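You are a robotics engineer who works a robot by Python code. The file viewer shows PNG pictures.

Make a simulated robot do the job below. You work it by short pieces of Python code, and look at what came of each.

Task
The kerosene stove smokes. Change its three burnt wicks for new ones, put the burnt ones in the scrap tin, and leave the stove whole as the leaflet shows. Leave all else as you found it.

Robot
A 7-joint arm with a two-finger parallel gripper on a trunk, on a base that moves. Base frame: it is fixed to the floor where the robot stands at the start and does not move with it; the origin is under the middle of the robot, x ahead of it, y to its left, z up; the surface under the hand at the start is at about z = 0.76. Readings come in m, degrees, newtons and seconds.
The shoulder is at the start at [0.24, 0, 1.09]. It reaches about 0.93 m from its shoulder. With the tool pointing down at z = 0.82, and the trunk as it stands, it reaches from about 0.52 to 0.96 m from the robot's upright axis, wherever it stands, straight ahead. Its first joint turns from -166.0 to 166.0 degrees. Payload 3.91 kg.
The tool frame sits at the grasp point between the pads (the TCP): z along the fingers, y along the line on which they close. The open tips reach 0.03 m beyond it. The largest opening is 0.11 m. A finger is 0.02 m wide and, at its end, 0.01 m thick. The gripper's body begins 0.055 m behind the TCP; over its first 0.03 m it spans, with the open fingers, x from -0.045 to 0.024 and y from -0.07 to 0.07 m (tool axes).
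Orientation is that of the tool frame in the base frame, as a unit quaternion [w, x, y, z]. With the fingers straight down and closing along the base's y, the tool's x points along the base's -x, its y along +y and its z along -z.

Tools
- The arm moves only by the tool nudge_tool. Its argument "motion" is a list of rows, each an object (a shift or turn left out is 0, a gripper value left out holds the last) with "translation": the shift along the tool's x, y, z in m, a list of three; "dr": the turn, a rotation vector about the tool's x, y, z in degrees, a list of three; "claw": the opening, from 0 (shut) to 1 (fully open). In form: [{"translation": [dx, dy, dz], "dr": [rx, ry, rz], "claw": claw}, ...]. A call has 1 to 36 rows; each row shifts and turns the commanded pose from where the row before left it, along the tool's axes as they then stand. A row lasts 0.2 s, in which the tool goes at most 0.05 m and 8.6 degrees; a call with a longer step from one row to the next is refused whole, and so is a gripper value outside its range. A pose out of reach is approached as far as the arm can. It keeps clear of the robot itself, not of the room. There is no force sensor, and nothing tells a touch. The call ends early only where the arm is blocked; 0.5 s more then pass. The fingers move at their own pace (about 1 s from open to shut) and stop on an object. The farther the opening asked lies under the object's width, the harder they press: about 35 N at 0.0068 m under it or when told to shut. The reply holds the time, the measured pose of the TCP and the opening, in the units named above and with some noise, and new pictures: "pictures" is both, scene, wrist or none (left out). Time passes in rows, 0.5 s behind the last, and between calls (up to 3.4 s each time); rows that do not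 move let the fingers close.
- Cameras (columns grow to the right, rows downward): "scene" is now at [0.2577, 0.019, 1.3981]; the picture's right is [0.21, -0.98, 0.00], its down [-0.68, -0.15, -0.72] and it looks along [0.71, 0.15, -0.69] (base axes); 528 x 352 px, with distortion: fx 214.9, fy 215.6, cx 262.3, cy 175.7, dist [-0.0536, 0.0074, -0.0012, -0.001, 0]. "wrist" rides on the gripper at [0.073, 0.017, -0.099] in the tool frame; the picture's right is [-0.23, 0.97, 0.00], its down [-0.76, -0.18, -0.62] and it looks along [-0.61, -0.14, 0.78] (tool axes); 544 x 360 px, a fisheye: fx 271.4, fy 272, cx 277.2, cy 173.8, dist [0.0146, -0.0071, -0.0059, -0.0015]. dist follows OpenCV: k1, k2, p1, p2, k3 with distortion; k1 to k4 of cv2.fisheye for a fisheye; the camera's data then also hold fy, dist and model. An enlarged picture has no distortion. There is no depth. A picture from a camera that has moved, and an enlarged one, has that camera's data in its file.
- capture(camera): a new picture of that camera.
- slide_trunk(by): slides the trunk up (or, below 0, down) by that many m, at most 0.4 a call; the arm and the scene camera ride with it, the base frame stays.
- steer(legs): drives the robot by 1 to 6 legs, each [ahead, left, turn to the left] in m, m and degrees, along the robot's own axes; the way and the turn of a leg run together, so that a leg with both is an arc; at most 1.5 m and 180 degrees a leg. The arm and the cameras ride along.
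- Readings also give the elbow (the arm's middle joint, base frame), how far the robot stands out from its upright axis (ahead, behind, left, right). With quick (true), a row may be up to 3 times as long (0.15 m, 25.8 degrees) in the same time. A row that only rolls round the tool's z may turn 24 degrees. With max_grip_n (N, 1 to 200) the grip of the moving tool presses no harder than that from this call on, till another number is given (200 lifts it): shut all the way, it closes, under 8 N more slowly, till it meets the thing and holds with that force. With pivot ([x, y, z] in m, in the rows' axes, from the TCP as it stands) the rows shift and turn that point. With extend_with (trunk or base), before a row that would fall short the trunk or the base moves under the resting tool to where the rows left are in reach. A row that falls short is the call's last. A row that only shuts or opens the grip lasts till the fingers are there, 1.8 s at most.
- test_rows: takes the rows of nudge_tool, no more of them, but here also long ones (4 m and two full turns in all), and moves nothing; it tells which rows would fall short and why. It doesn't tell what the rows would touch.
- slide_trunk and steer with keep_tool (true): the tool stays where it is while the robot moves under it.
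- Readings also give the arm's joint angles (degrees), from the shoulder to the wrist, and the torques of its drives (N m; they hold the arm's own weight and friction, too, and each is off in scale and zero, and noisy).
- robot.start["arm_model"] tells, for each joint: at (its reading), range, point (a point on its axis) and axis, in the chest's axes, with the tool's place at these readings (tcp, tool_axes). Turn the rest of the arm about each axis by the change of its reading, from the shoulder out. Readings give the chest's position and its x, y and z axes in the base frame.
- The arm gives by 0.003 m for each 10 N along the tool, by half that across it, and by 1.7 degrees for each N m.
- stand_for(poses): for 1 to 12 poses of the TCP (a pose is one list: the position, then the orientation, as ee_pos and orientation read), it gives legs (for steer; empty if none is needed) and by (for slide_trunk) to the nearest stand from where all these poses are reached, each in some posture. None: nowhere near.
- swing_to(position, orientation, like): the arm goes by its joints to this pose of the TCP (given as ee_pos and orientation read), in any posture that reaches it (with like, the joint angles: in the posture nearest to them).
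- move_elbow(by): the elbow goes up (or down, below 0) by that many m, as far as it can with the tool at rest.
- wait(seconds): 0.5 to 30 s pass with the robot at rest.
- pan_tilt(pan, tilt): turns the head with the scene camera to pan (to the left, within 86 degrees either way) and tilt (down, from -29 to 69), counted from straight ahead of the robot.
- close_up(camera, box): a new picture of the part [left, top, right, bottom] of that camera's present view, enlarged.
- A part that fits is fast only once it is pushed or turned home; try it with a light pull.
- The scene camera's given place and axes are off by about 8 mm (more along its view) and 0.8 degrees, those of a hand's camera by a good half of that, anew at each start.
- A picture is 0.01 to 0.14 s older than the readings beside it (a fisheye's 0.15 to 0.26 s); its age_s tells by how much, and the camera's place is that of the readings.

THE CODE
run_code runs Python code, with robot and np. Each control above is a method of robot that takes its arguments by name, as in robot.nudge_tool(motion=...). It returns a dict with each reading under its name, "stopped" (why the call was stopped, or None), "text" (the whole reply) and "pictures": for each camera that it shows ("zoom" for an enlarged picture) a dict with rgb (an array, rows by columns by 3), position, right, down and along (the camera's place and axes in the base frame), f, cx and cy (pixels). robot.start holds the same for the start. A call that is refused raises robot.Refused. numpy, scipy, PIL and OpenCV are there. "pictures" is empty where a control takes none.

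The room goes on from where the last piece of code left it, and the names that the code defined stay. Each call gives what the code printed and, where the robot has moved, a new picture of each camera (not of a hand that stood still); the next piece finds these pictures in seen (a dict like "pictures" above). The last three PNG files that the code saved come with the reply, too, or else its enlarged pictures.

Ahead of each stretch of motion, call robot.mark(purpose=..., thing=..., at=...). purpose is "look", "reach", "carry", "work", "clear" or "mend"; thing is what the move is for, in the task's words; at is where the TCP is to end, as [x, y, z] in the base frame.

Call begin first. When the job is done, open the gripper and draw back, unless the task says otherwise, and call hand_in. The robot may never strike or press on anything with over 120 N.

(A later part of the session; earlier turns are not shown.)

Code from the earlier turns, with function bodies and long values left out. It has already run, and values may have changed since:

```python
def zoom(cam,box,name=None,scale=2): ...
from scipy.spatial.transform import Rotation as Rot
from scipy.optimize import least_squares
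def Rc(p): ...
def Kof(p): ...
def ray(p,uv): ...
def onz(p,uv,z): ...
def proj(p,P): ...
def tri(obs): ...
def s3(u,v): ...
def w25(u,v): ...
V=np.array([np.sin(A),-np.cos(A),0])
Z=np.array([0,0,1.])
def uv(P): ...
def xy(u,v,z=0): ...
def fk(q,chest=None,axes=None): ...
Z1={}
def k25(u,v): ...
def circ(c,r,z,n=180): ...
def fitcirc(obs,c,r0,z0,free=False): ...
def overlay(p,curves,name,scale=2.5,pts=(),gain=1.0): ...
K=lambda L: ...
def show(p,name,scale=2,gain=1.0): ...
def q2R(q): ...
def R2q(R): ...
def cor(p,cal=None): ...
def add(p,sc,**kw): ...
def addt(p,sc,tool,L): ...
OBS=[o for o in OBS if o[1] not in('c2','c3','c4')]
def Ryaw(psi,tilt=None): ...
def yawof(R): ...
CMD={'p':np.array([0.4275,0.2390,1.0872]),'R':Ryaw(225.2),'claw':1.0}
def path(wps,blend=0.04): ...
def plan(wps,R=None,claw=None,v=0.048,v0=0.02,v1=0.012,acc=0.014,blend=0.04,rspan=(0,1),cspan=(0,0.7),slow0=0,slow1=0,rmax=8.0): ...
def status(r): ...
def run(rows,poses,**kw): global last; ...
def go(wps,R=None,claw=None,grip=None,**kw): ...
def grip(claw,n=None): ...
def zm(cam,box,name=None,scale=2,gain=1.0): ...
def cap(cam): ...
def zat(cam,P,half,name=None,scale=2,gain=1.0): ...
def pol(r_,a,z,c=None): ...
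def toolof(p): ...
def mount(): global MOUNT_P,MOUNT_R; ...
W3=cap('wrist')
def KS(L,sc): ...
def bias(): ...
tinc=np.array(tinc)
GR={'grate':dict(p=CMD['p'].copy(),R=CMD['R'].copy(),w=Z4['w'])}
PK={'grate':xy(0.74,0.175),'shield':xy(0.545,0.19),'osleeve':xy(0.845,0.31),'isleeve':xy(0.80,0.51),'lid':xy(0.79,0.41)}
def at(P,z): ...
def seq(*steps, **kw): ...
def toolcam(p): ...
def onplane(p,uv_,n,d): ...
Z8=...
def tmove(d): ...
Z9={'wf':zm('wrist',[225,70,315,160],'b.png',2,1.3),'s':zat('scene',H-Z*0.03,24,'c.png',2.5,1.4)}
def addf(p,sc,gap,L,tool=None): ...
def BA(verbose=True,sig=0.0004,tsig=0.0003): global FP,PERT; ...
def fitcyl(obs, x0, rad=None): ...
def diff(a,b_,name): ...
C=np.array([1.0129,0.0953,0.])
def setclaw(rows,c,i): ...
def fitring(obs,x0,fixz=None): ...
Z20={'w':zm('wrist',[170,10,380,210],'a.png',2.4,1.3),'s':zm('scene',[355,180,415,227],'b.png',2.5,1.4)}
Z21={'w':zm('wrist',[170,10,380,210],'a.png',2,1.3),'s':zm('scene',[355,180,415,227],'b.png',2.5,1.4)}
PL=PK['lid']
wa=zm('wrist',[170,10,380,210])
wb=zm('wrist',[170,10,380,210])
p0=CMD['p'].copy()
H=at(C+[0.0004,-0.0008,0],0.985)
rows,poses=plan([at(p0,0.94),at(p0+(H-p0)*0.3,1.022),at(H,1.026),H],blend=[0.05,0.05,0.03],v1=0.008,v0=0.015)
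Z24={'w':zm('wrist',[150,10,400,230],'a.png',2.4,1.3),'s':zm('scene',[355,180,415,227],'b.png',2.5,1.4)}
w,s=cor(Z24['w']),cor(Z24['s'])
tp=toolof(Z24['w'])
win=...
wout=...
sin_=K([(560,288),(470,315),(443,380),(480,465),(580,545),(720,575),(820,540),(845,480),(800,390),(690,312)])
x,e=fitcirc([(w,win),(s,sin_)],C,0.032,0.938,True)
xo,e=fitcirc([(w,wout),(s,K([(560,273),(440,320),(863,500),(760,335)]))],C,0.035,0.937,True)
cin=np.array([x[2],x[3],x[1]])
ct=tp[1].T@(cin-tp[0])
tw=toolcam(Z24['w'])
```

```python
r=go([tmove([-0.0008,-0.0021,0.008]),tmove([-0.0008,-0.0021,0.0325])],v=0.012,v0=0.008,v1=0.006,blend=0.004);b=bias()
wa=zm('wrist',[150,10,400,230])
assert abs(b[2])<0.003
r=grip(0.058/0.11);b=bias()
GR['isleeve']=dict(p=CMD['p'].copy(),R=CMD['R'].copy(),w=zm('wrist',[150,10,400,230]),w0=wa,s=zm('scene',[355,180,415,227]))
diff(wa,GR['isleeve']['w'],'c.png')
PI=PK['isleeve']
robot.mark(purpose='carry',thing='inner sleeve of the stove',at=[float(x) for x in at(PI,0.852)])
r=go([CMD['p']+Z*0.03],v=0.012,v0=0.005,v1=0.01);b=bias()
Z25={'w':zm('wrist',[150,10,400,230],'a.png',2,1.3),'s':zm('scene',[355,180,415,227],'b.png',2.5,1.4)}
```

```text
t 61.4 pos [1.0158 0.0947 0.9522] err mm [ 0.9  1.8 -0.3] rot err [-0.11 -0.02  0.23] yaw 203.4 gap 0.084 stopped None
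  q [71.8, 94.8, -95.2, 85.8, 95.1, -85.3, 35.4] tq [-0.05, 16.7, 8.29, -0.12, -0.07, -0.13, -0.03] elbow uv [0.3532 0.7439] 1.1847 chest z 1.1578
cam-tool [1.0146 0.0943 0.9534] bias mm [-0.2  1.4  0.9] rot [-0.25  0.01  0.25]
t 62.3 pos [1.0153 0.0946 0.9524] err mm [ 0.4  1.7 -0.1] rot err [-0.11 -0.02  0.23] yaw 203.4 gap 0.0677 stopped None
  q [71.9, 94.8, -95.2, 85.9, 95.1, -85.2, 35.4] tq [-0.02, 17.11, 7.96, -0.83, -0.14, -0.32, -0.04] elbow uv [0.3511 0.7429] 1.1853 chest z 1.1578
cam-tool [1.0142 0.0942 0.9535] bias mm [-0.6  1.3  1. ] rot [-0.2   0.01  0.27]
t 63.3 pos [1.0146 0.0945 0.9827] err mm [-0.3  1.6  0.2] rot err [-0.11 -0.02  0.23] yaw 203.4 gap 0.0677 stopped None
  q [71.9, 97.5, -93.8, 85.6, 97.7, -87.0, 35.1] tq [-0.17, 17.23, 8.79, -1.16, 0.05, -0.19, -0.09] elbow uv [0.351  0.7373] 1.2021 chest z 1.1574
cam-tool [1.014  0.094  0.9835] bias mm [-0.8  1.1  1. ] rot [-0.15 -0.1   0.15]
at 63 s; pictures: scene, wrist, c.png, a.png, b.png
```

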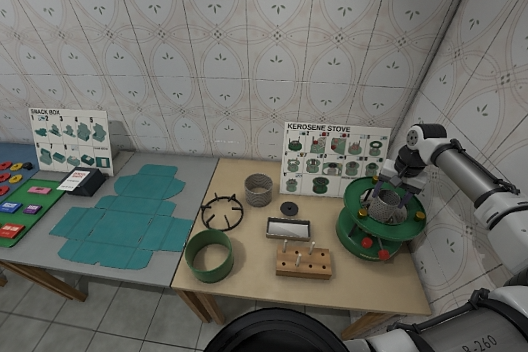

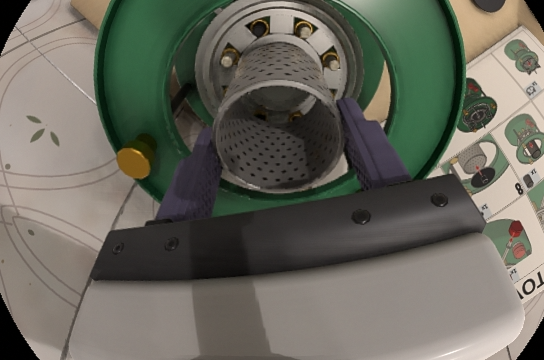

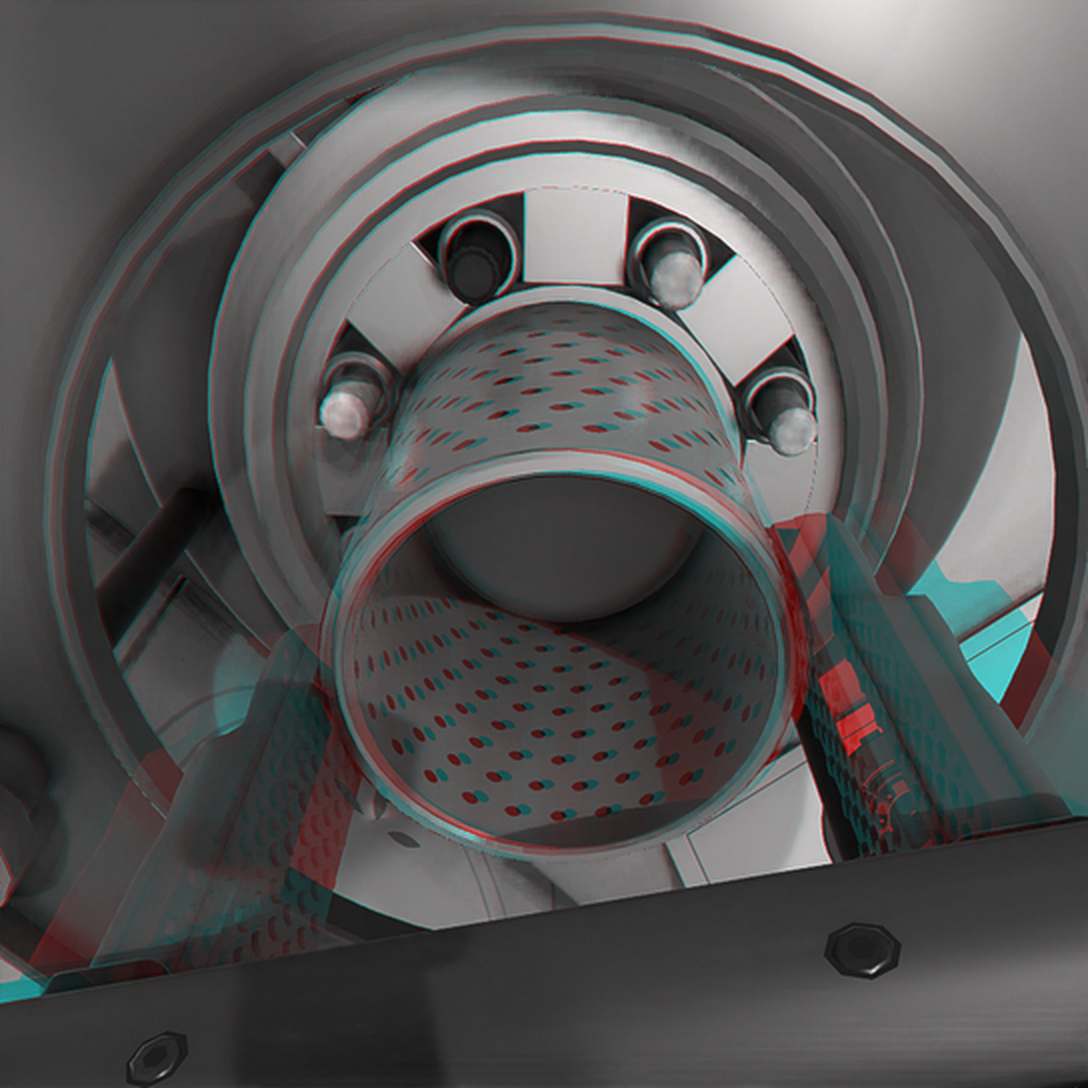

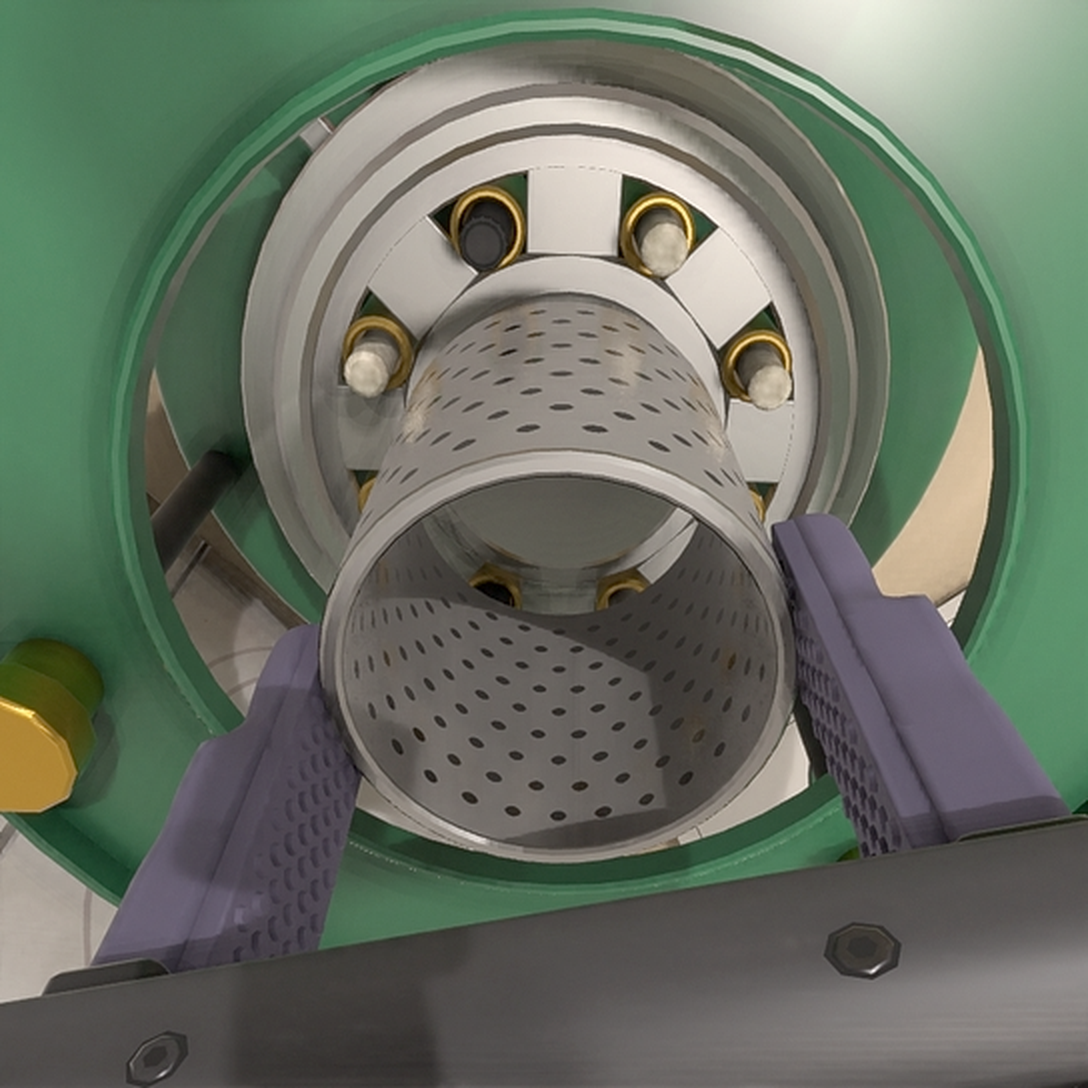

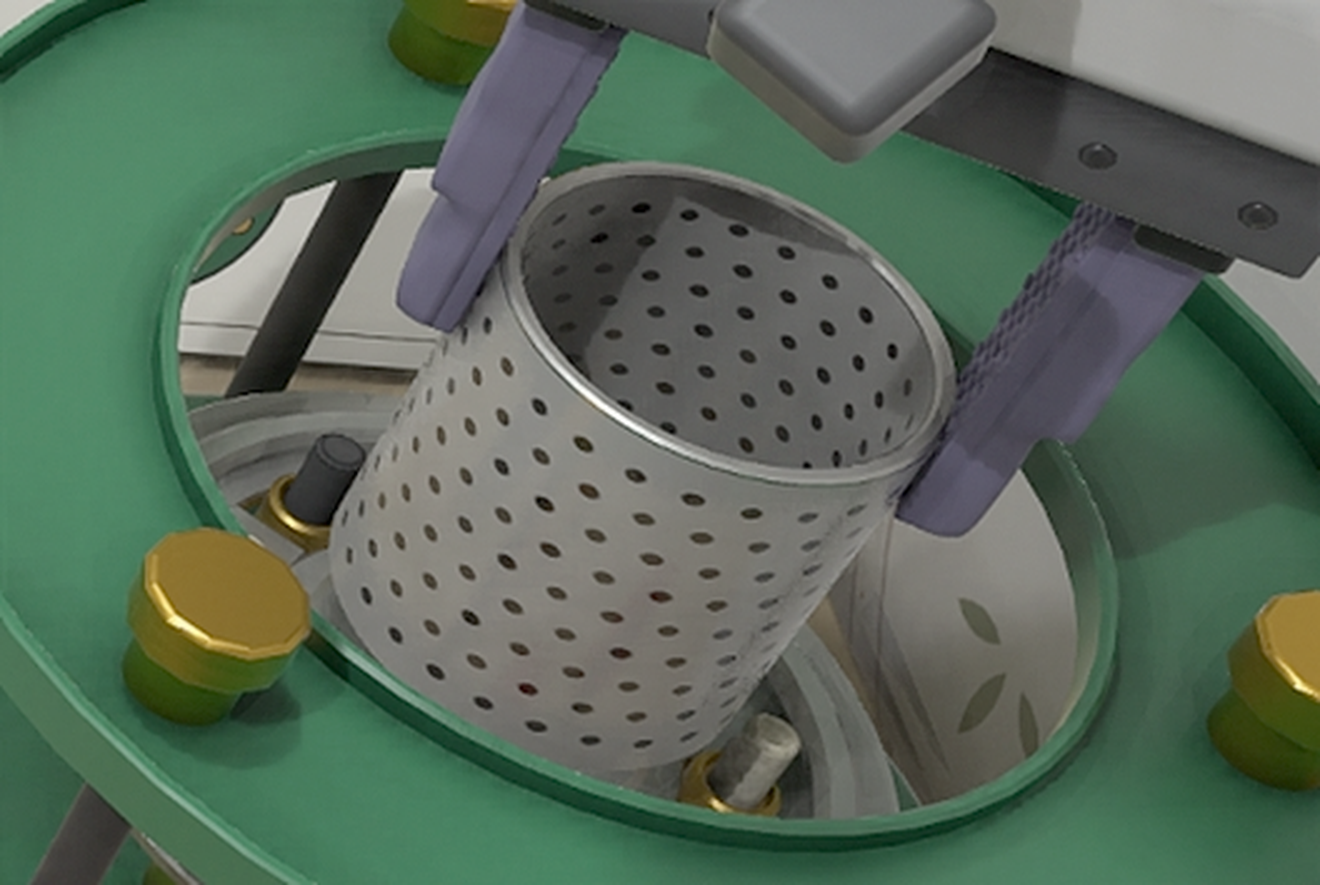

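```python
p0=CMD['p'].copy()
wps=[at(p0,1.085),at(p0+(PI-p0)*0.85,1.08),at(PI,0.99),at(PI,0.865)]
r=go(wps,blend=[0.028,0.04,0.04],v0=0.015,slow0=0.02,v1=0.01);b=bias()
Z26={'w':zm('wrist',[150,10,400,230],'a.png',2.4,1.3),'s':zat('scene',PI+Z*0.80,30,'b.png',2.5,1.3)}
```

```text
t 66.3 pos [0.9211 0.2866 0.8627] err mm [ 1.9  1.6 -2.3] rot err [-0.11 -0.02  0.12] yaw 203.3 gap 0.0677 stopped None
  q [48.8, 89.5, -102.8, 83.4, 90.9, -77.3, 56.4] tq [-0.44, 17.04, 8.33, -0.04, -0.08, -0.13, -0.04] elbow uv [0.4775 0.6715] 1.1469 chest z 1.1582
cam-tool [0.9196 0.2845 0.8637] bias mm [ 0.4 -0.5 -1.3] rot [-0.17  0.08  0.06]
at 66 s; pictures: scene, wrist, a.png, b.png
```

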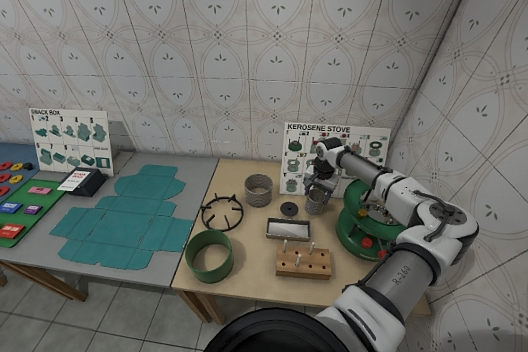

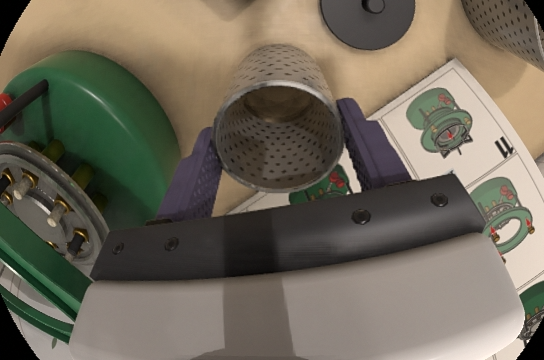

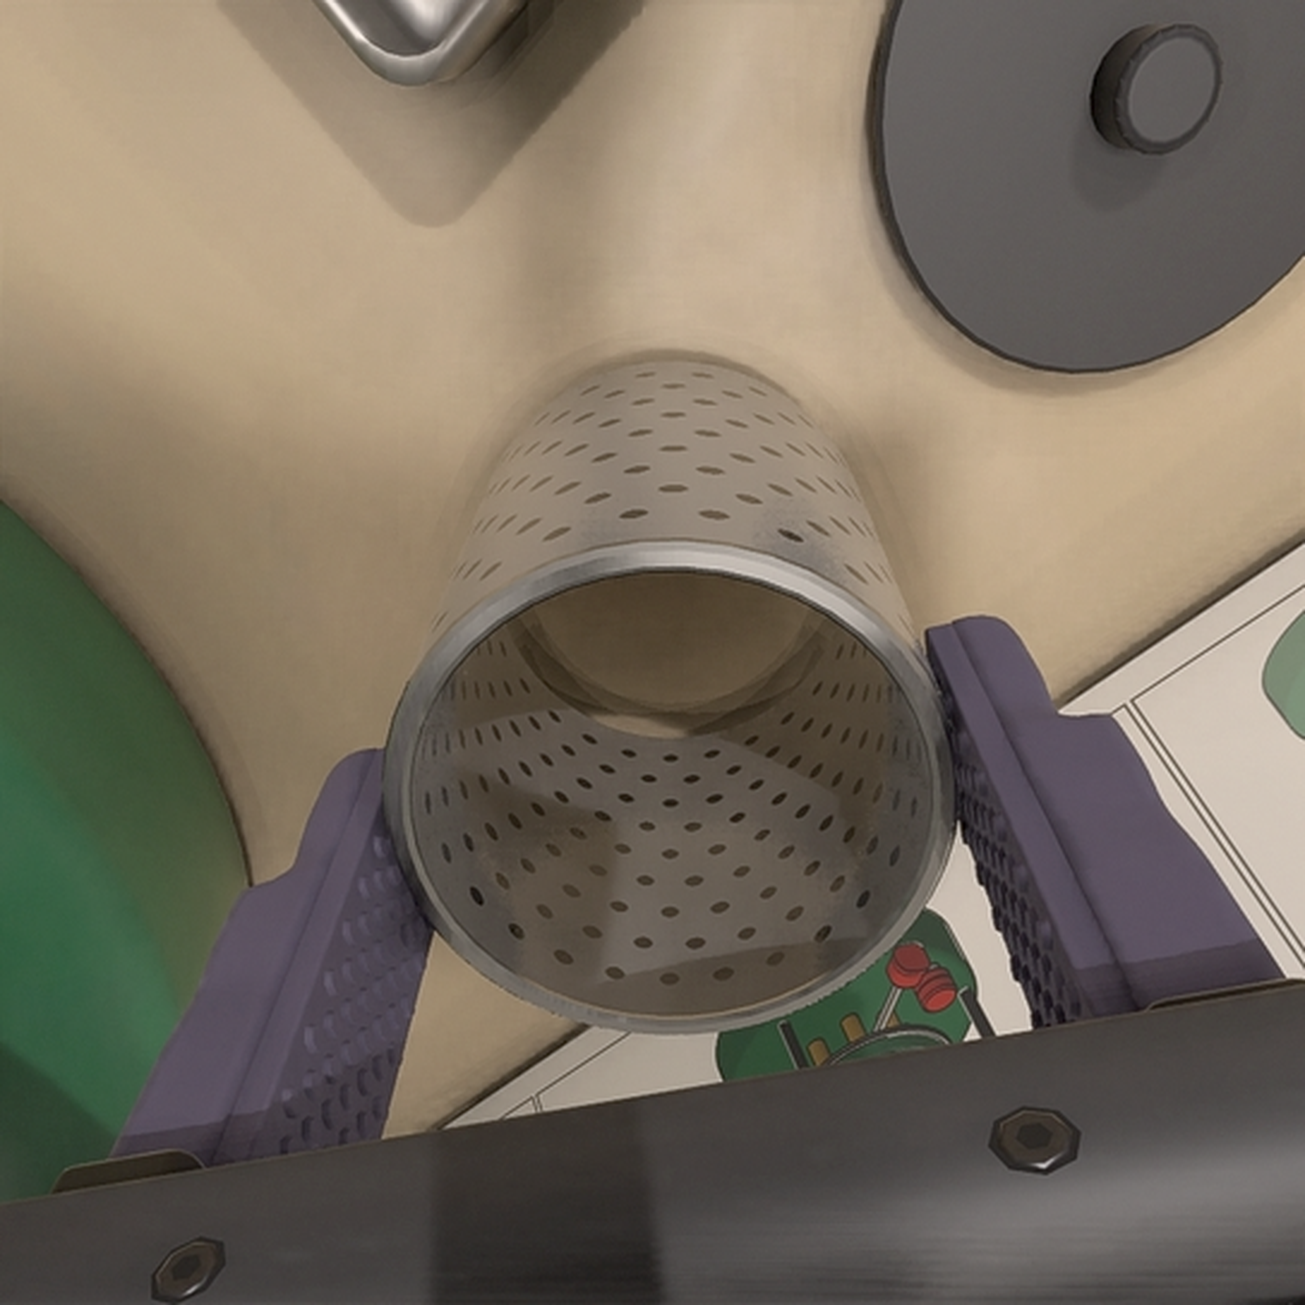

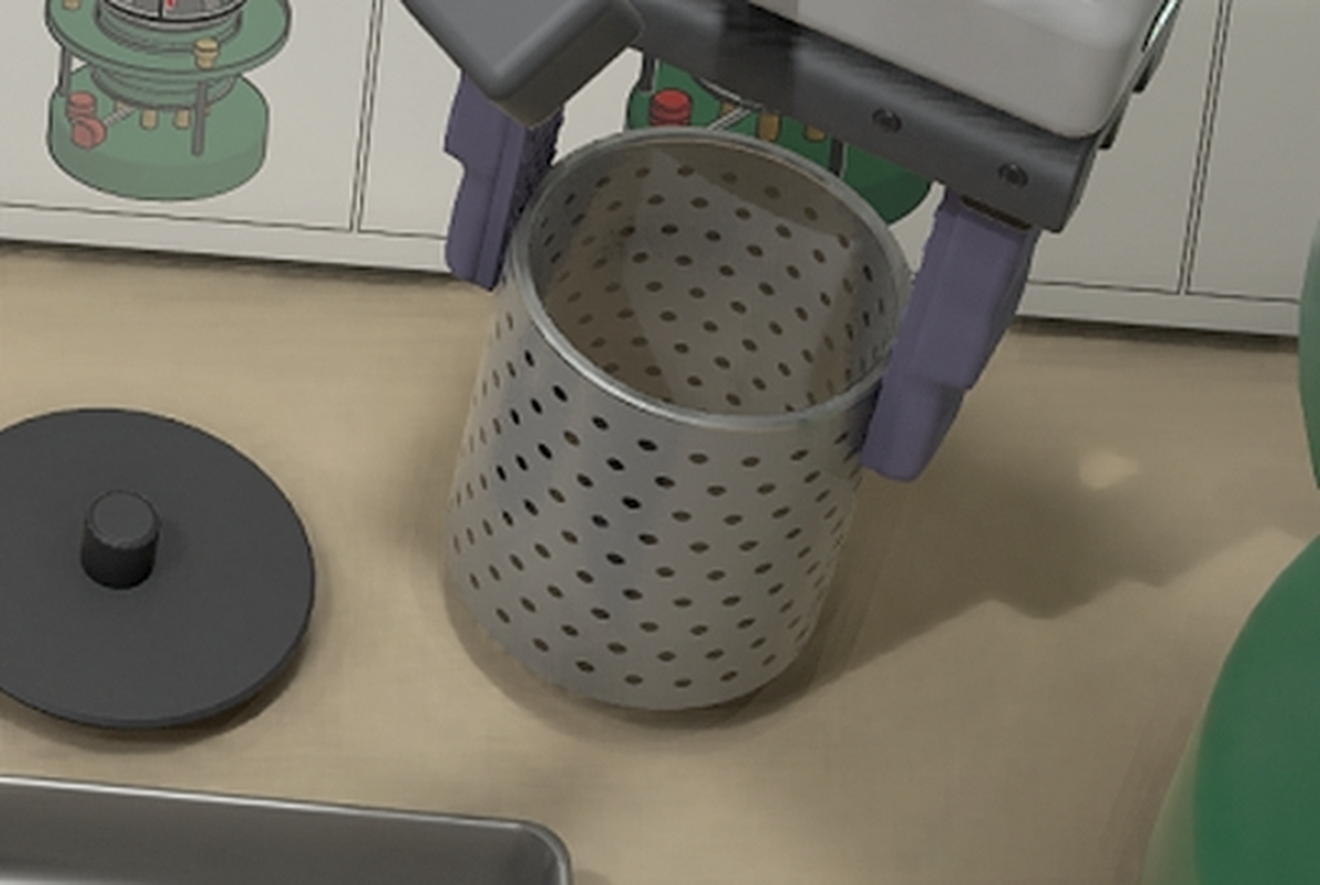

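```python
r=go([at(PI,0.8535)],v=0.005,v0=0.005,v1=0.003);b=bias()
GR['isleeve']['park']=CMD['p'].copy()
wa=zm('wrist',[150,10,400,230])
robot.mark(purpose='clear',thing='inner sleeve of the stove',at=[float(x) for x in at(PI,0.92)])
r=grip(0.082/0.11)
wb=zm('wrist',[150,10,400,230]);GR['isleeve']['wpark']=wb;diff(wa,wb,'c.png')
Z27={'wside':zm('wrist',[0,140,120,290],'a.png',2.4,1.4),'s':zm('scene',[355,190,410,232],'b.png',2.5,1.4)}
```

```text
t 67.2 pos [0.9194 0.2878 0.8531] err mm [ 0.2  2.8 -0.4] rot err [-0.22 -0.05  0.23] yaw 203.4 gap 0.0677 stopped None
  q [48.6, 88.5, -103.3, 83.0, 90.0, -76.7, 56.5] tq [-0.46, 17.4, 8.37, 0.42, -0.06, -0.15, -0.02] elbow uv [0.4798 0.6704] 1.1426 chest z 1.1582
cam-tool [0.9196 0.2867 0.8527] bias mm [ 0.4  1.7 -0.8] rot [-0.05  0.03  0.15]
t 68.0 pos [0.9191 0.2851 0.8516] err mm [-0.1  0.1 -1.9] rot err [-0.22 -0.05  0.23] yaw 203.4 gap 0.0817 stopped None
  q [48.7, 88.5, -103.3, 83.2, 90.0, -76.7, 56.6] tq [-0.41, 17.24, 7.96, -0.43, 0.02, -0.2, -0.09] elbow uv [0.4771 0.6745] 1.1405 chest z 1.1582
at 68 s; pictures: scene, wrist, c.png, a.png, b.png
```

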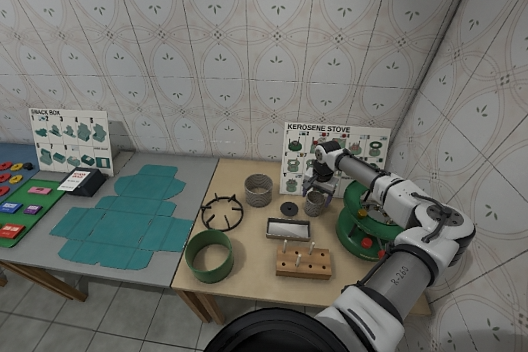

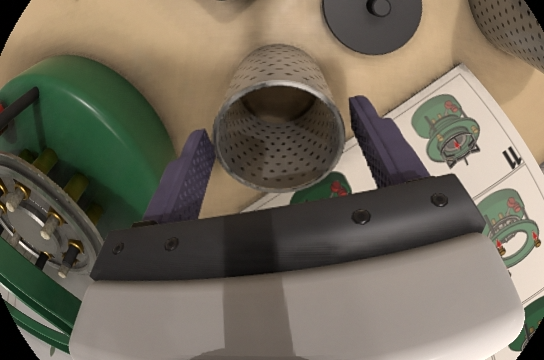

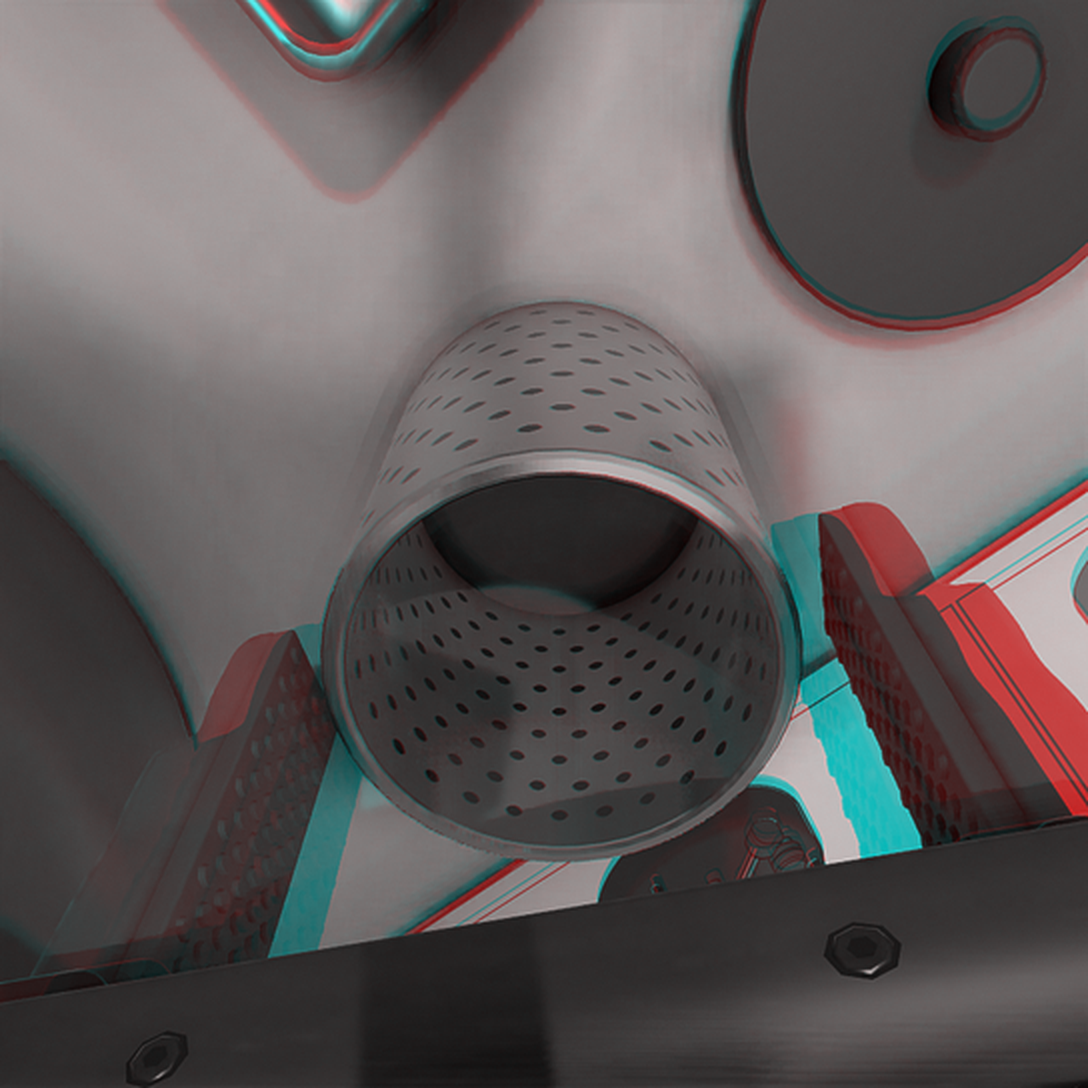

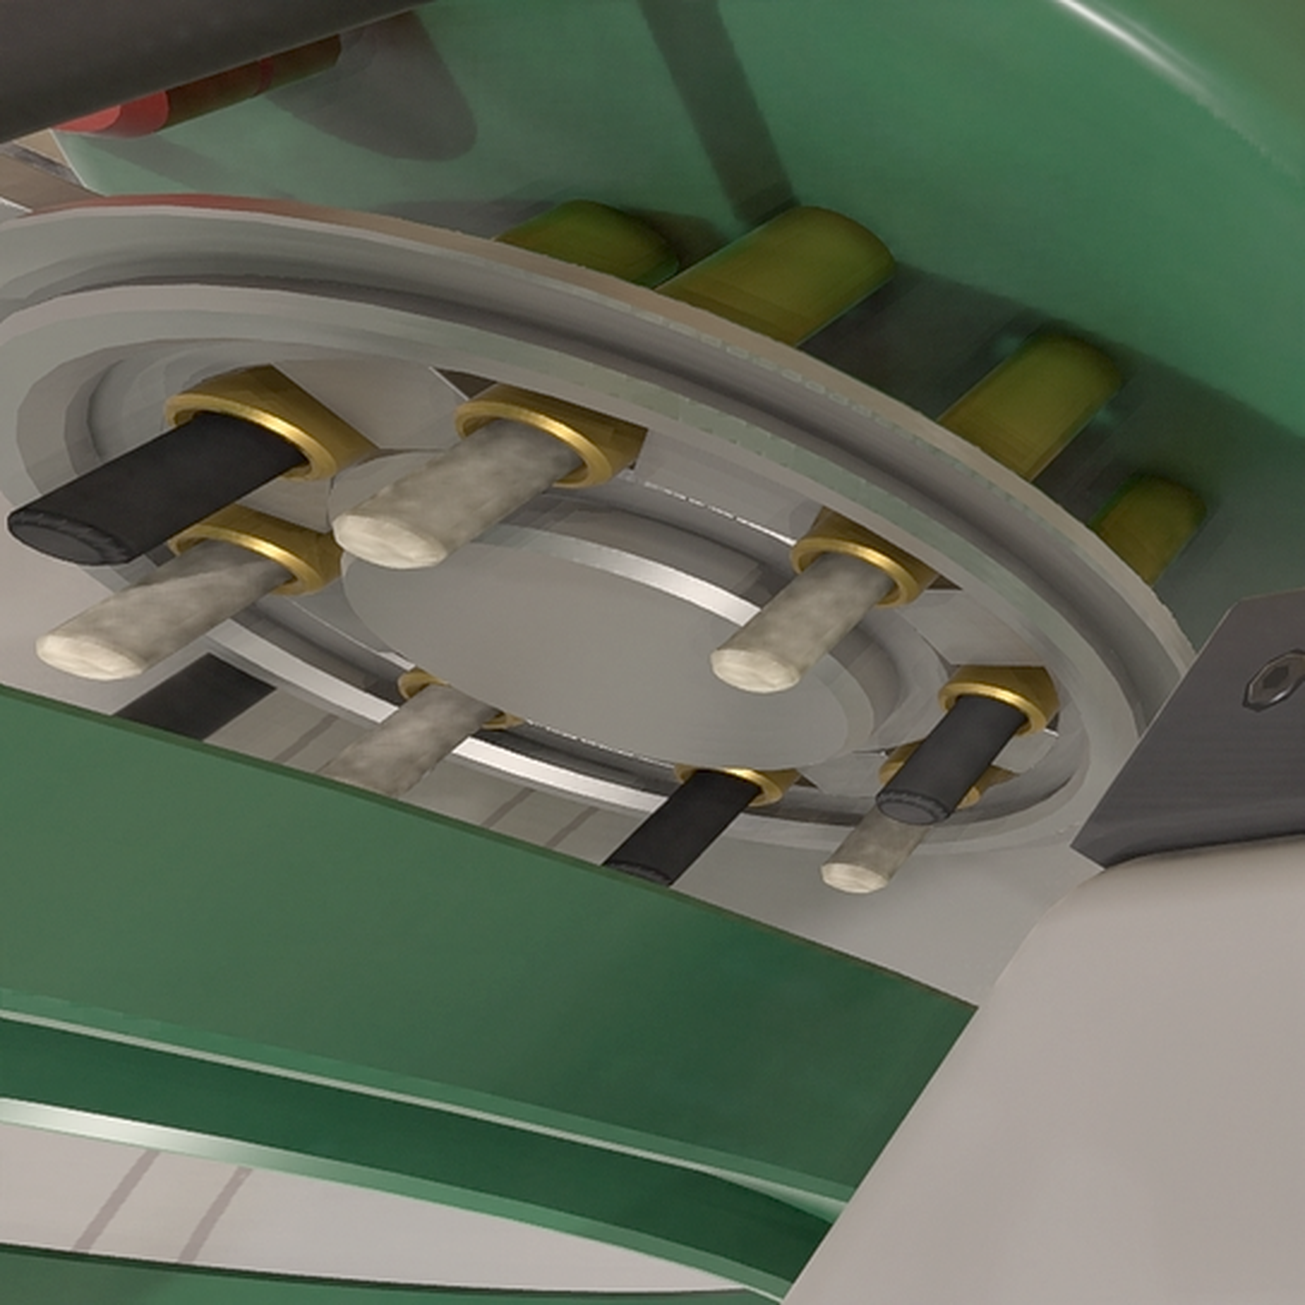

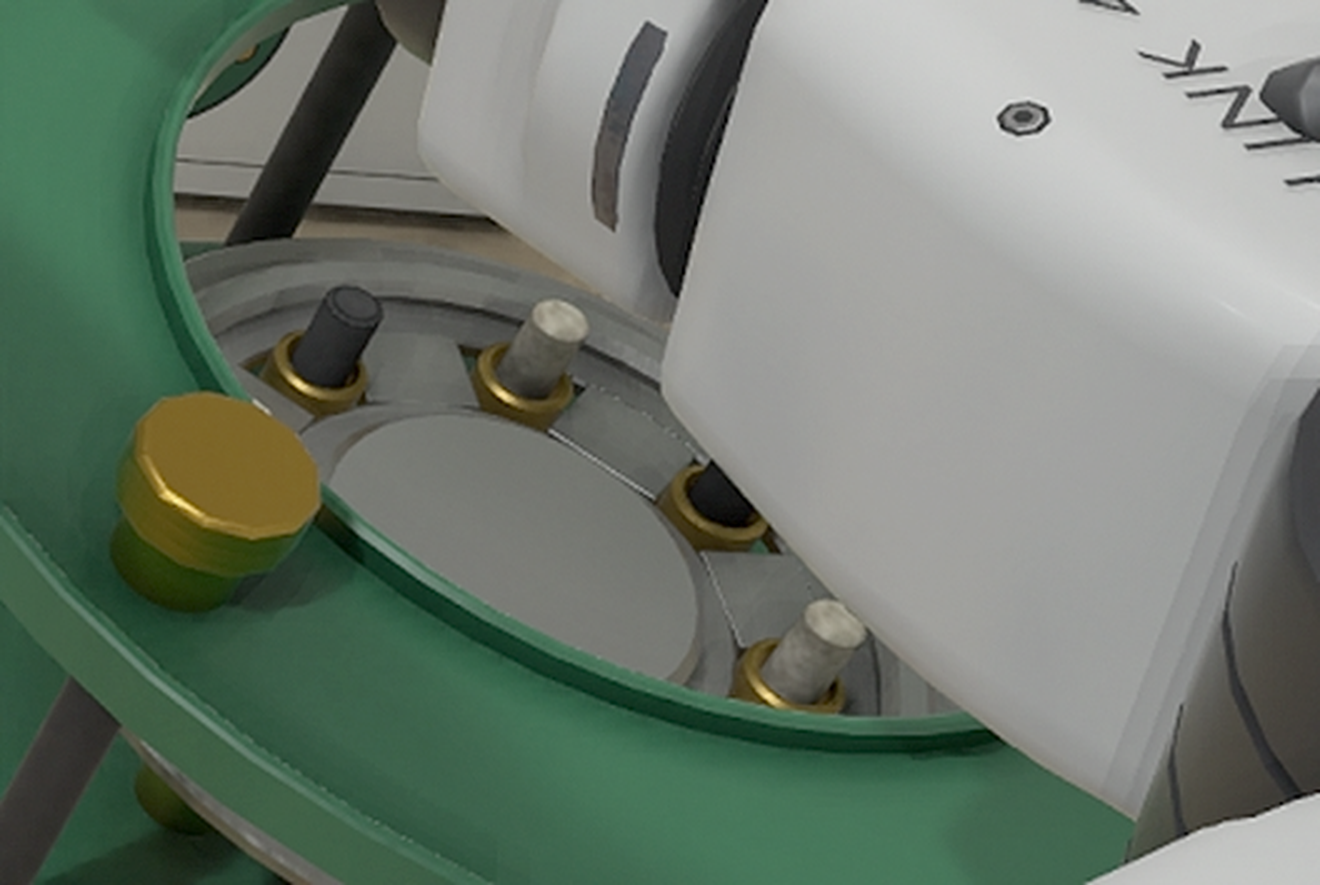

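```python
add(Z27['wside'],2.4,t0=(249,436),t1=(534,438),t2=(855,572),t3=(992,707),t7=(243,556),t5=(729,782),w0=(68,535),w1=(388,541),w2=(755,668),w3=(913,807),w4=(853,876),w7=(90,655))
add(Z27['s'],2.5,t3=(319,368),t4=(523,378),t5=(719,502),t6=(793,677),w3=(354,309),w4=(561,322),w6=(835,624))
add(Z24['w'],2.4,w0=(563,308),w1=(772,313),w2=(896,473),w7=(428,456))
add(Z25['s'],2.5,t3=(310,511),w3=(340,456))
add(Z8['wf'],2,w3=(268,598));add(Z9['wf'],2,w3=(305,641))
OBS=[o for o in OBS if o[1] not in('t4','t6','w6')]
PT=BA(['t0','t1','t2','t3','t5','t7','w0','w1','w2','w3','w4','w7','wg1','wg3','wh2','knob','h3','g2'])
Tm=np.array([PT[k] for k in('t0','t1','t2','t3','t5','t7')]);ki=np.array([0,1,2,3,5,7])
s=least_squares(lambda x:(np.c_[x[0]+x[2]*np.cos(np.radians(x[3]-45*ki)),x[1]+x[2]*np.sin(np.radians(x[3]-45*ki))]-Tm[:,:2]).ravel()*1000,[1.013,.095,.044,210]);print(s.x,np.round(s.fun,1))
RING=s.x.copy()
```

```text
scene [ 3.8576  3.2468 -2.8681] [-0.6156  0.1845  0.0648] sd [1.4 2.  1.9] [0.09 0.1  0.06]
wrist [-0.473   2.8707 -3.3538] [-0.1785  0.0107  0.1833] sd [0.3 1.5 1.9] [0.09 0.08 0.06]
finger [ 9.5834 33.5201  0.9302] [0.0782 2.4097 0.0772] rms 0.41954030971660994 pert rms 0.4915354316649814
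g2 [0.7318 0.1645 0.8014] [0.7 0.5 2.7] [0.1 0.1 0.2]
h3 [0.7389 0.1056 0.8012] [0.7 0.4 2.6] [0.2 0.2 0.2 0.1]
knob [1.0128 0.0952 0.9533] [0.4 0.3 2.5] [0.3 0.4 0.4 0.6 0.4 0.1 0.2 0.4 0.3 0.2 0.2 0.7 0.5]
t0 [0.974  0.072  0.8598] [0.4 0.4 2.6] [0.1 0.1 0.3 0.1]
t1 [0.969  0.1061 0.8593] [0.4 0.4 2.5] [0.2 0.3 0.2 0.3]
t2 [0.9897 0.1337 0.8599] [0.5 0.4 2.5] [0.1 0.3 0.4 0. ]
t3 [1.0237 0.1383 0.8594] [0.8 0.5 2.6] [0.  0.1 0.2]
t5 [1.0566 0.0841 0.8597] [0.9 0.7 2.6] [0. 0.]
t7 [1.0015 0.0515 0.8597] [0.5 0.4 2.6] [0.1 0.4 0.4 0.3]
w0 [0.9742 0.0722 0.8759] [0.5 0.5 2.5] [0.1 0.1]
w1 [0.9693 0.1061 0.8754] [0.5 0.4 2.5] [0.2 0.2]
w2 [0.9899 0.1336 0.8752] [0.5 0.4 2.5] [0.1 0.1]
w3 [1.0241 0.1385 0.8758] [0.6 0.4 2.6] [0.1 0.2 0.2 0.1 0.1]
w4 [1.0516 0.1178 0.8753] [1.  0.6 2.6] [0. 0.]
w7 [1.0016 0.0517 0.8753] [0.6 0.5 2.6] [0.2 0.2]
wg1 [0.6986 0.1904 0.8716] [0.7 0.5 2.7] [0.2 0.  0.1]
wg3 [0.765  0.1388 0.8696] [0.8 0.4 3. ] [0. 0.]
wh2 [0.7057 0.1318 0.8711] [0.7 0.4 2.6] [0.4 0.3 0.2 0.4]
[  1.0127   0.095    0.045  210.7424] [ 0.1  0.   0.1 -0.  -0.  -0.1  0.1  0.3 -0.3 -0.1  0.1 -0.1]
at 68 s; pictures: none, as the robot has not moved
```

```python
C=np.array([RING[0],RING[1],0.])
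TB={k:pol(0.045,RING[3]-45*k,0.8597) for k in range(8)}
nuts=[PT[k] for k in('nA','nB','nC')]
def clear(P,psi):
    R=Ryaw(psi);o=[]
    for n in nuts:
        d=R.T@(n-P);dx=max(-0.045-d[0],d[0]-0.024,0);dy=max(abs(d[1])-0.07,0);o.append(np.hypot(dx,dy)-0.0125)
    cam=at(P,0.898)+R@toolcam(W3)['position'];q=P+(cam-P)*(0.931-P[2])/(cam[2]-P[2])
    return round(min(o)*1000),round((0.074-np.hypot(*(q-C)[:2]))*1000),round(uv(cam)[1],3)
for k in(0,3,5):
    print(k,[(psi,)+clear(TB[k],psi) for psi in range(200,370,10)])
print('wall',uv(onz(cor(Z1['stove']),K([(842,660),(925,880)]),0.757)))
print('tin',uv(tinc))
```

```text
0 [(200, 9, -7, np.float64(0.66)), (210, -1, -8, np.float64(0.67)), (220, -12, -9, np.float64(0.682)), (230, -12, -9, np.float64(0.694)), (240, -12, -8, np.float64(0.707)), (250, -12, -7, np.float64(0.72)), (260, -12, -5, np.float64(0.733)), (270, -12, -2, np.float64(0.745)), (280, -12, 1, np.float64(0.756)), (290, -4, 5, np.float64(0.766)), (300, 3, 9, np.float64(0.774)), (310, 8, 13, np.float64(0.78)), (320, 12, 19, np.float64(0.785)), (330, 13, 24, np.float64(0.787)), (340, 12, 30, np.float64(0.786)), (350, 9, 36, np.float64(0.784)), (360, 3, 43, np.float64(0.779))]
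3 [(200, 1, 27, np.float64(0.657)), (210, 3, 33, np.float64(0.667)), (220, 4, 39, np.float64(0.678)), (230, 2, 46, np.float64(0.691)), (240, -1, 53, np.float64(0.704)), (250, -6, 59, np.float64(0.717)), (260, -12, 65, np.float64(0.73)), (270, -12, 67, np.float64(0.742)), (280, -12, 63, np.float64(0.753)), (290, -12, 57, np.float64(0.763)), (300, -12, 50, np.float64(0.771)), (310, -12, 44, np.float64(0.777)), (320, -12, 37, np.float64(0.781)), (330, -12, 31, np.float64(0.783)), (340, -3, 25, np.float64(0.783)), (350, 5, 19, np.float64(0.78)), (360, 12, 14, np.float64(0.776))]
5 [(200, -4, 57, np.float64(0.716)), (210, 2, 50, np.float64(0.727)), (220, 14, 44, np.float64(0.738)), (230, 23, 37, np.float64(0.75)), (240, 30, 31, np.float64(0.763)), (250, 34, 25, np.float64(0.777)), (260, 36, 19, np.float64(0.789)), (270, 34, 14, np.float64(0.802)), (280, 30, 9, np.float64(0.813)), (290, 23, 5, np.float64(0.822)), (300, 14, 1, np.float64(0.831)), (310, 2, -2, np.float64(0.837)), (320, -2, -4, np.float64(0.841)), (330, 1, -7, np.float64(0.843)), (340, -5, -8, np.float64(0.843)), (350, -2, -9, np.float64(0.84)), (360, -2, -9, np.float64(0.835))]
wall [[0.6739 0.8723]
 [0.5836 0.8694]]
tin [[0.6566 0.3587]
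 [0.6553 0.5135]
 [0.7226 0.5139]
 [0.7292 0.3584]]
at 68 s; pictures: none, as the robot has not moved
```

```python
PSI={5:265.,3:355.,0:322.}
def Rtin(th,psi=321.):
    R=Ryaw(psi);return R@Rot.from_rotvec([0,np.radians(th),0]).as_matrix()
print(Rtin(55)[:,2]@V,Rtin(55)[:,2])
p0=CMD['p'].copy()
H=at(TB[5],0.925)
robot.mark(purpose='reach',thing='first burnt wick',at=[float(x) for x in at(H,0.898)])
rows,poses=plan([at(p0,0.96),at(p0+(H-p0)*0.35,1.022),at(H,1.022),H],Ryaw(PSI[5]),blend=[0.05,0.05,0.035],v1=0.008,v0=0.015,rspan=(0.13,0.8))
rows=setclaw(rows,0.018/0.11,4)
print(len(rows),robot.test_rows(motion=rows)['text'])
print(np.array([np.r_[uv(p),p[2],yawof(R)] for p,R in poses]))
```

```text
0.8191520442889918 [ 0.6366 -0.5155 -0.5736]
13 every row is in reach
[[  0.8      0.535    0.8753 203.2   ]
 [  0.8      0.535    0.9107 203.2058]
 [  0.798    0.5416   0.9477 210.9853]
 [  0.792    0.5617   0.9788 218.8483]
 [  0.7833   0.5907   1.0013 226.7113]
 [  0.7733   0.6238   1.0162 234.5743]
 [  0.7626   0.6595   1.0219 242.4373]
 [  0.7517   0.6957   1.022  250.3003]
 [  0.7409   0.7319   1.022  258.1633]
 [  0.7312   0.7641   1.0069 265.    ]
 [  0.73     0.7681   0.9665 265.    ]
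 [  0.73     0.7681   0.939  265.    ]
 [  0.73     0.7681   0.925  265.    ]]
at 68 s; pictures: scene, wrist
```

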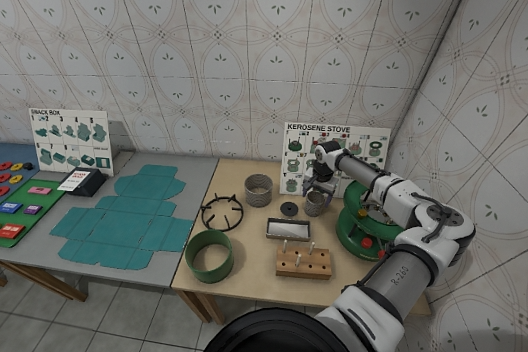

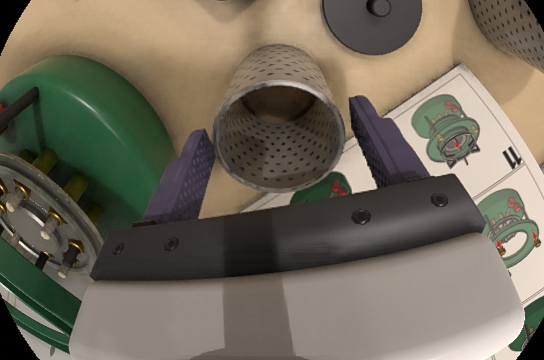

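```python
rows=setclaw(rows,0.015/0.11,3)
r=run(rows,poses);b=bias()
Z28={'w':zm('wrist',[205,45,345,185],'a.png',2.4,1.3),'s':zm('scene',[360,185,410,225],'b.png',2.5,1.4)}
```

```text
t 71.1 pos [1.0581 0.0852 0.9252] err mm [1.8 1.3 0.2] rot err [ 0.15 -0.17  0.06] yaw 265.1 gap 0.0152 stopped None
  q [68.6, 91.6, -95.8, 75.1, 93.2, -84.7, -33.6] tq [-0.38, 18.02, 7.97, -0.07, -0.13, -0.09, 0.02] elbow uv [0.3723 0.7385] 1.1586 chest z 1.1544
cam-tool [1.0567 0.0833 0.9263] bias mm [ 0.3 -0.6  1.3] rot [ 0.17 -0.08  0.01]
at 71 s; pictures: scene, wrist, a.png, b.png
```

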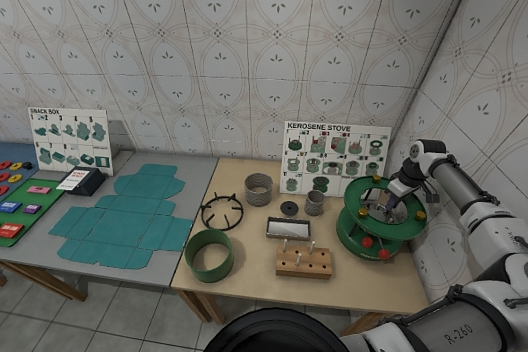

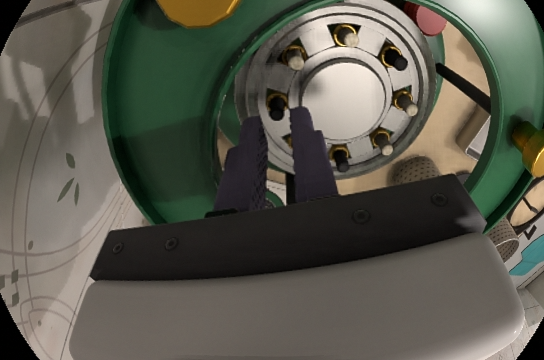

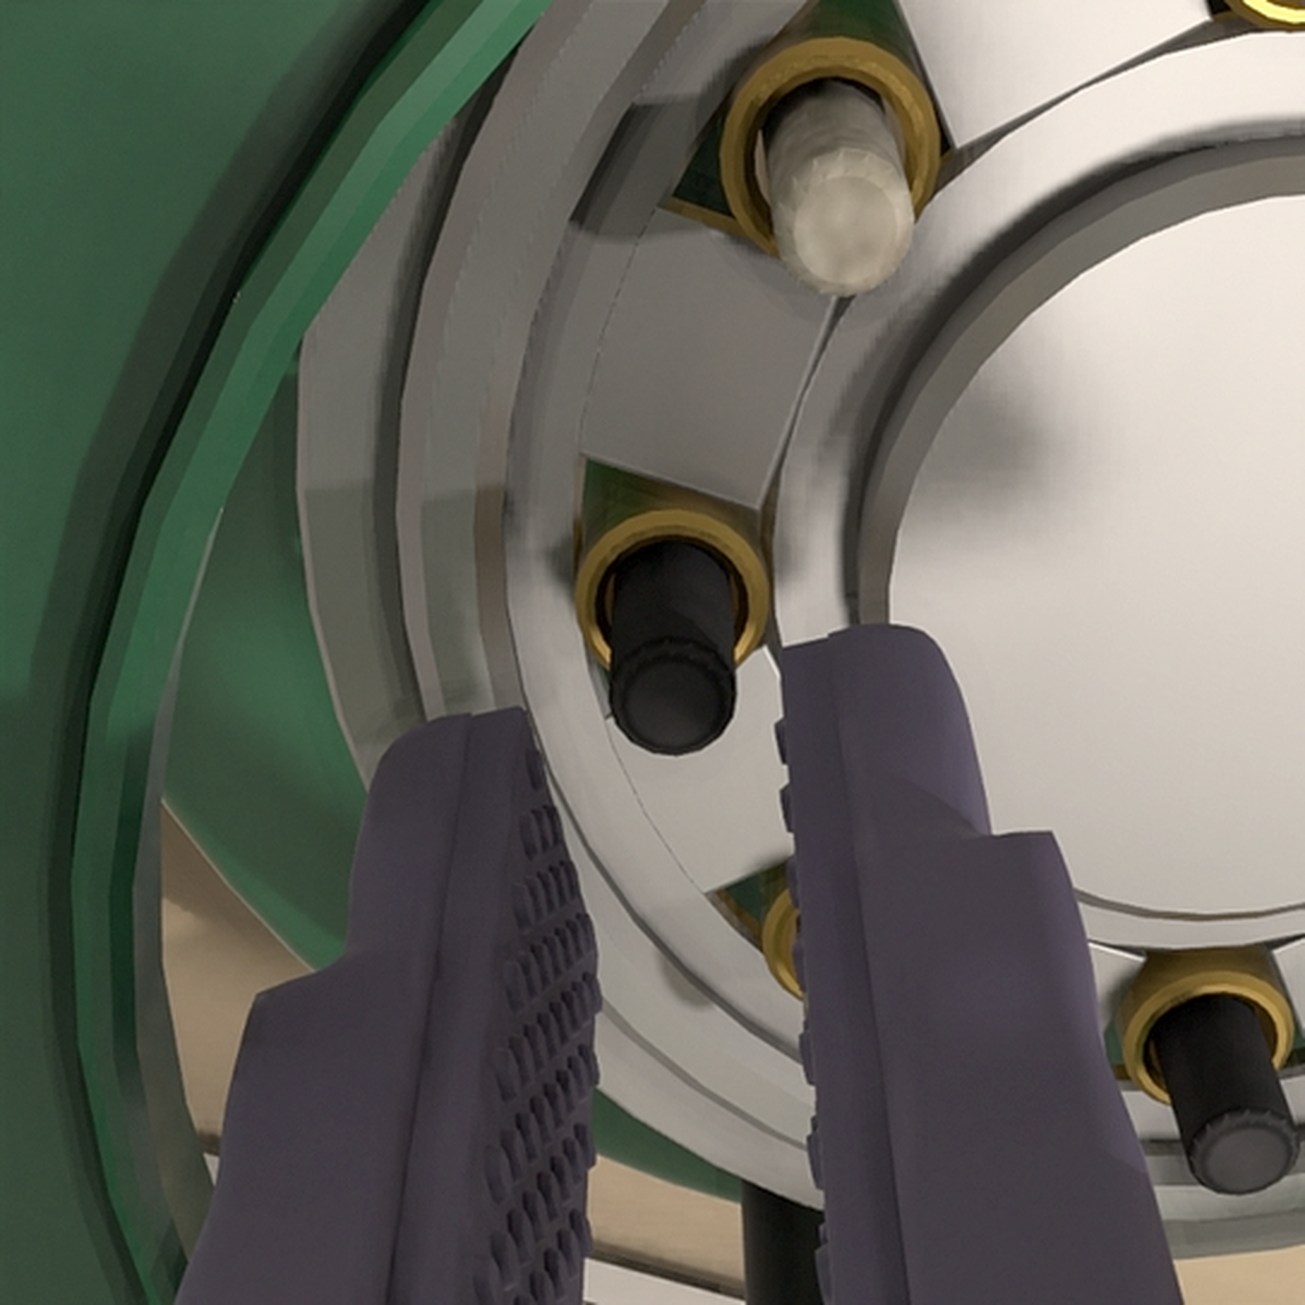

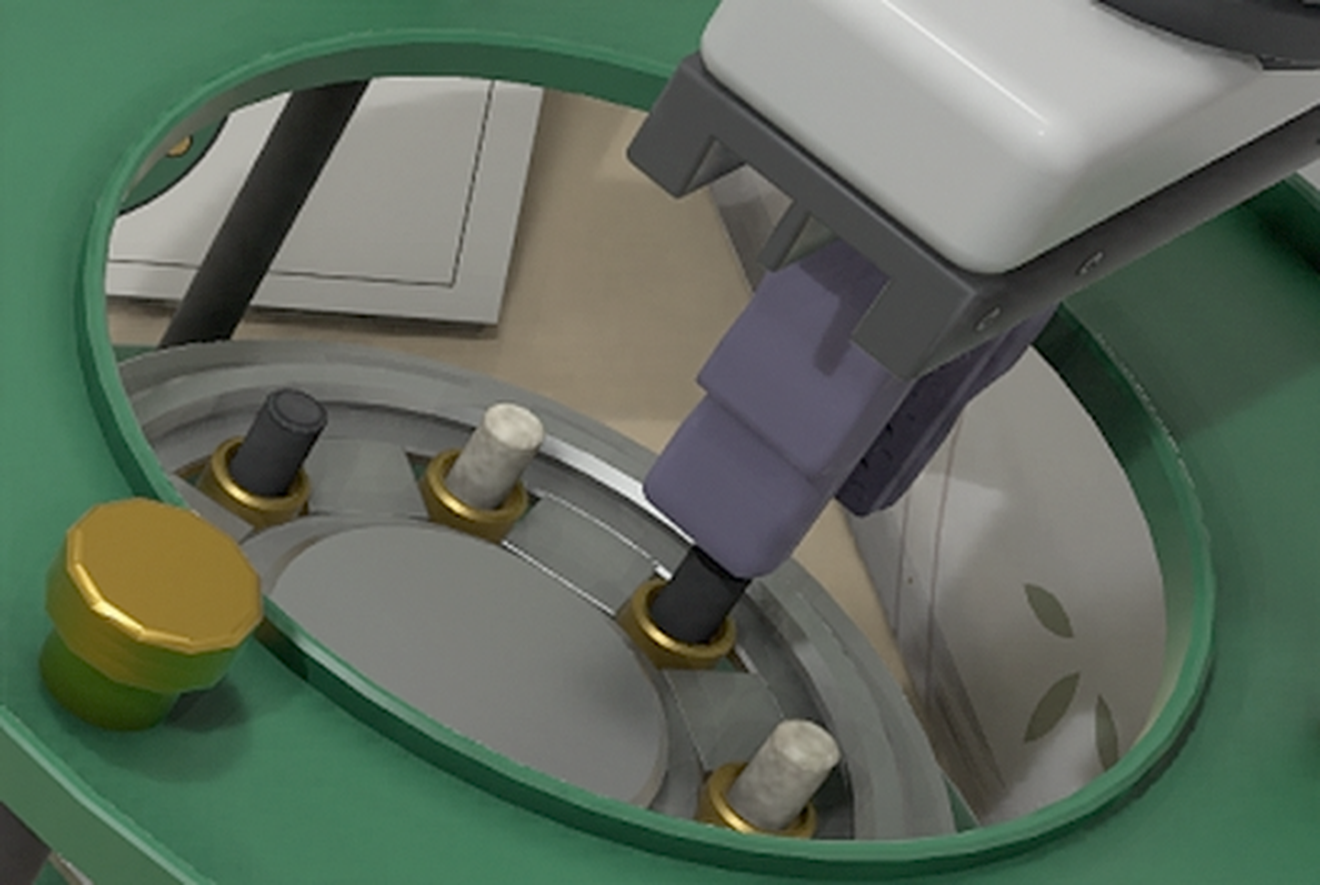

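```python
Z28['ww']=zm('wrist',[255,10,430,180],'a.png',2.4,1.3)
```

```text
at 71 s; pictures: a.png
```

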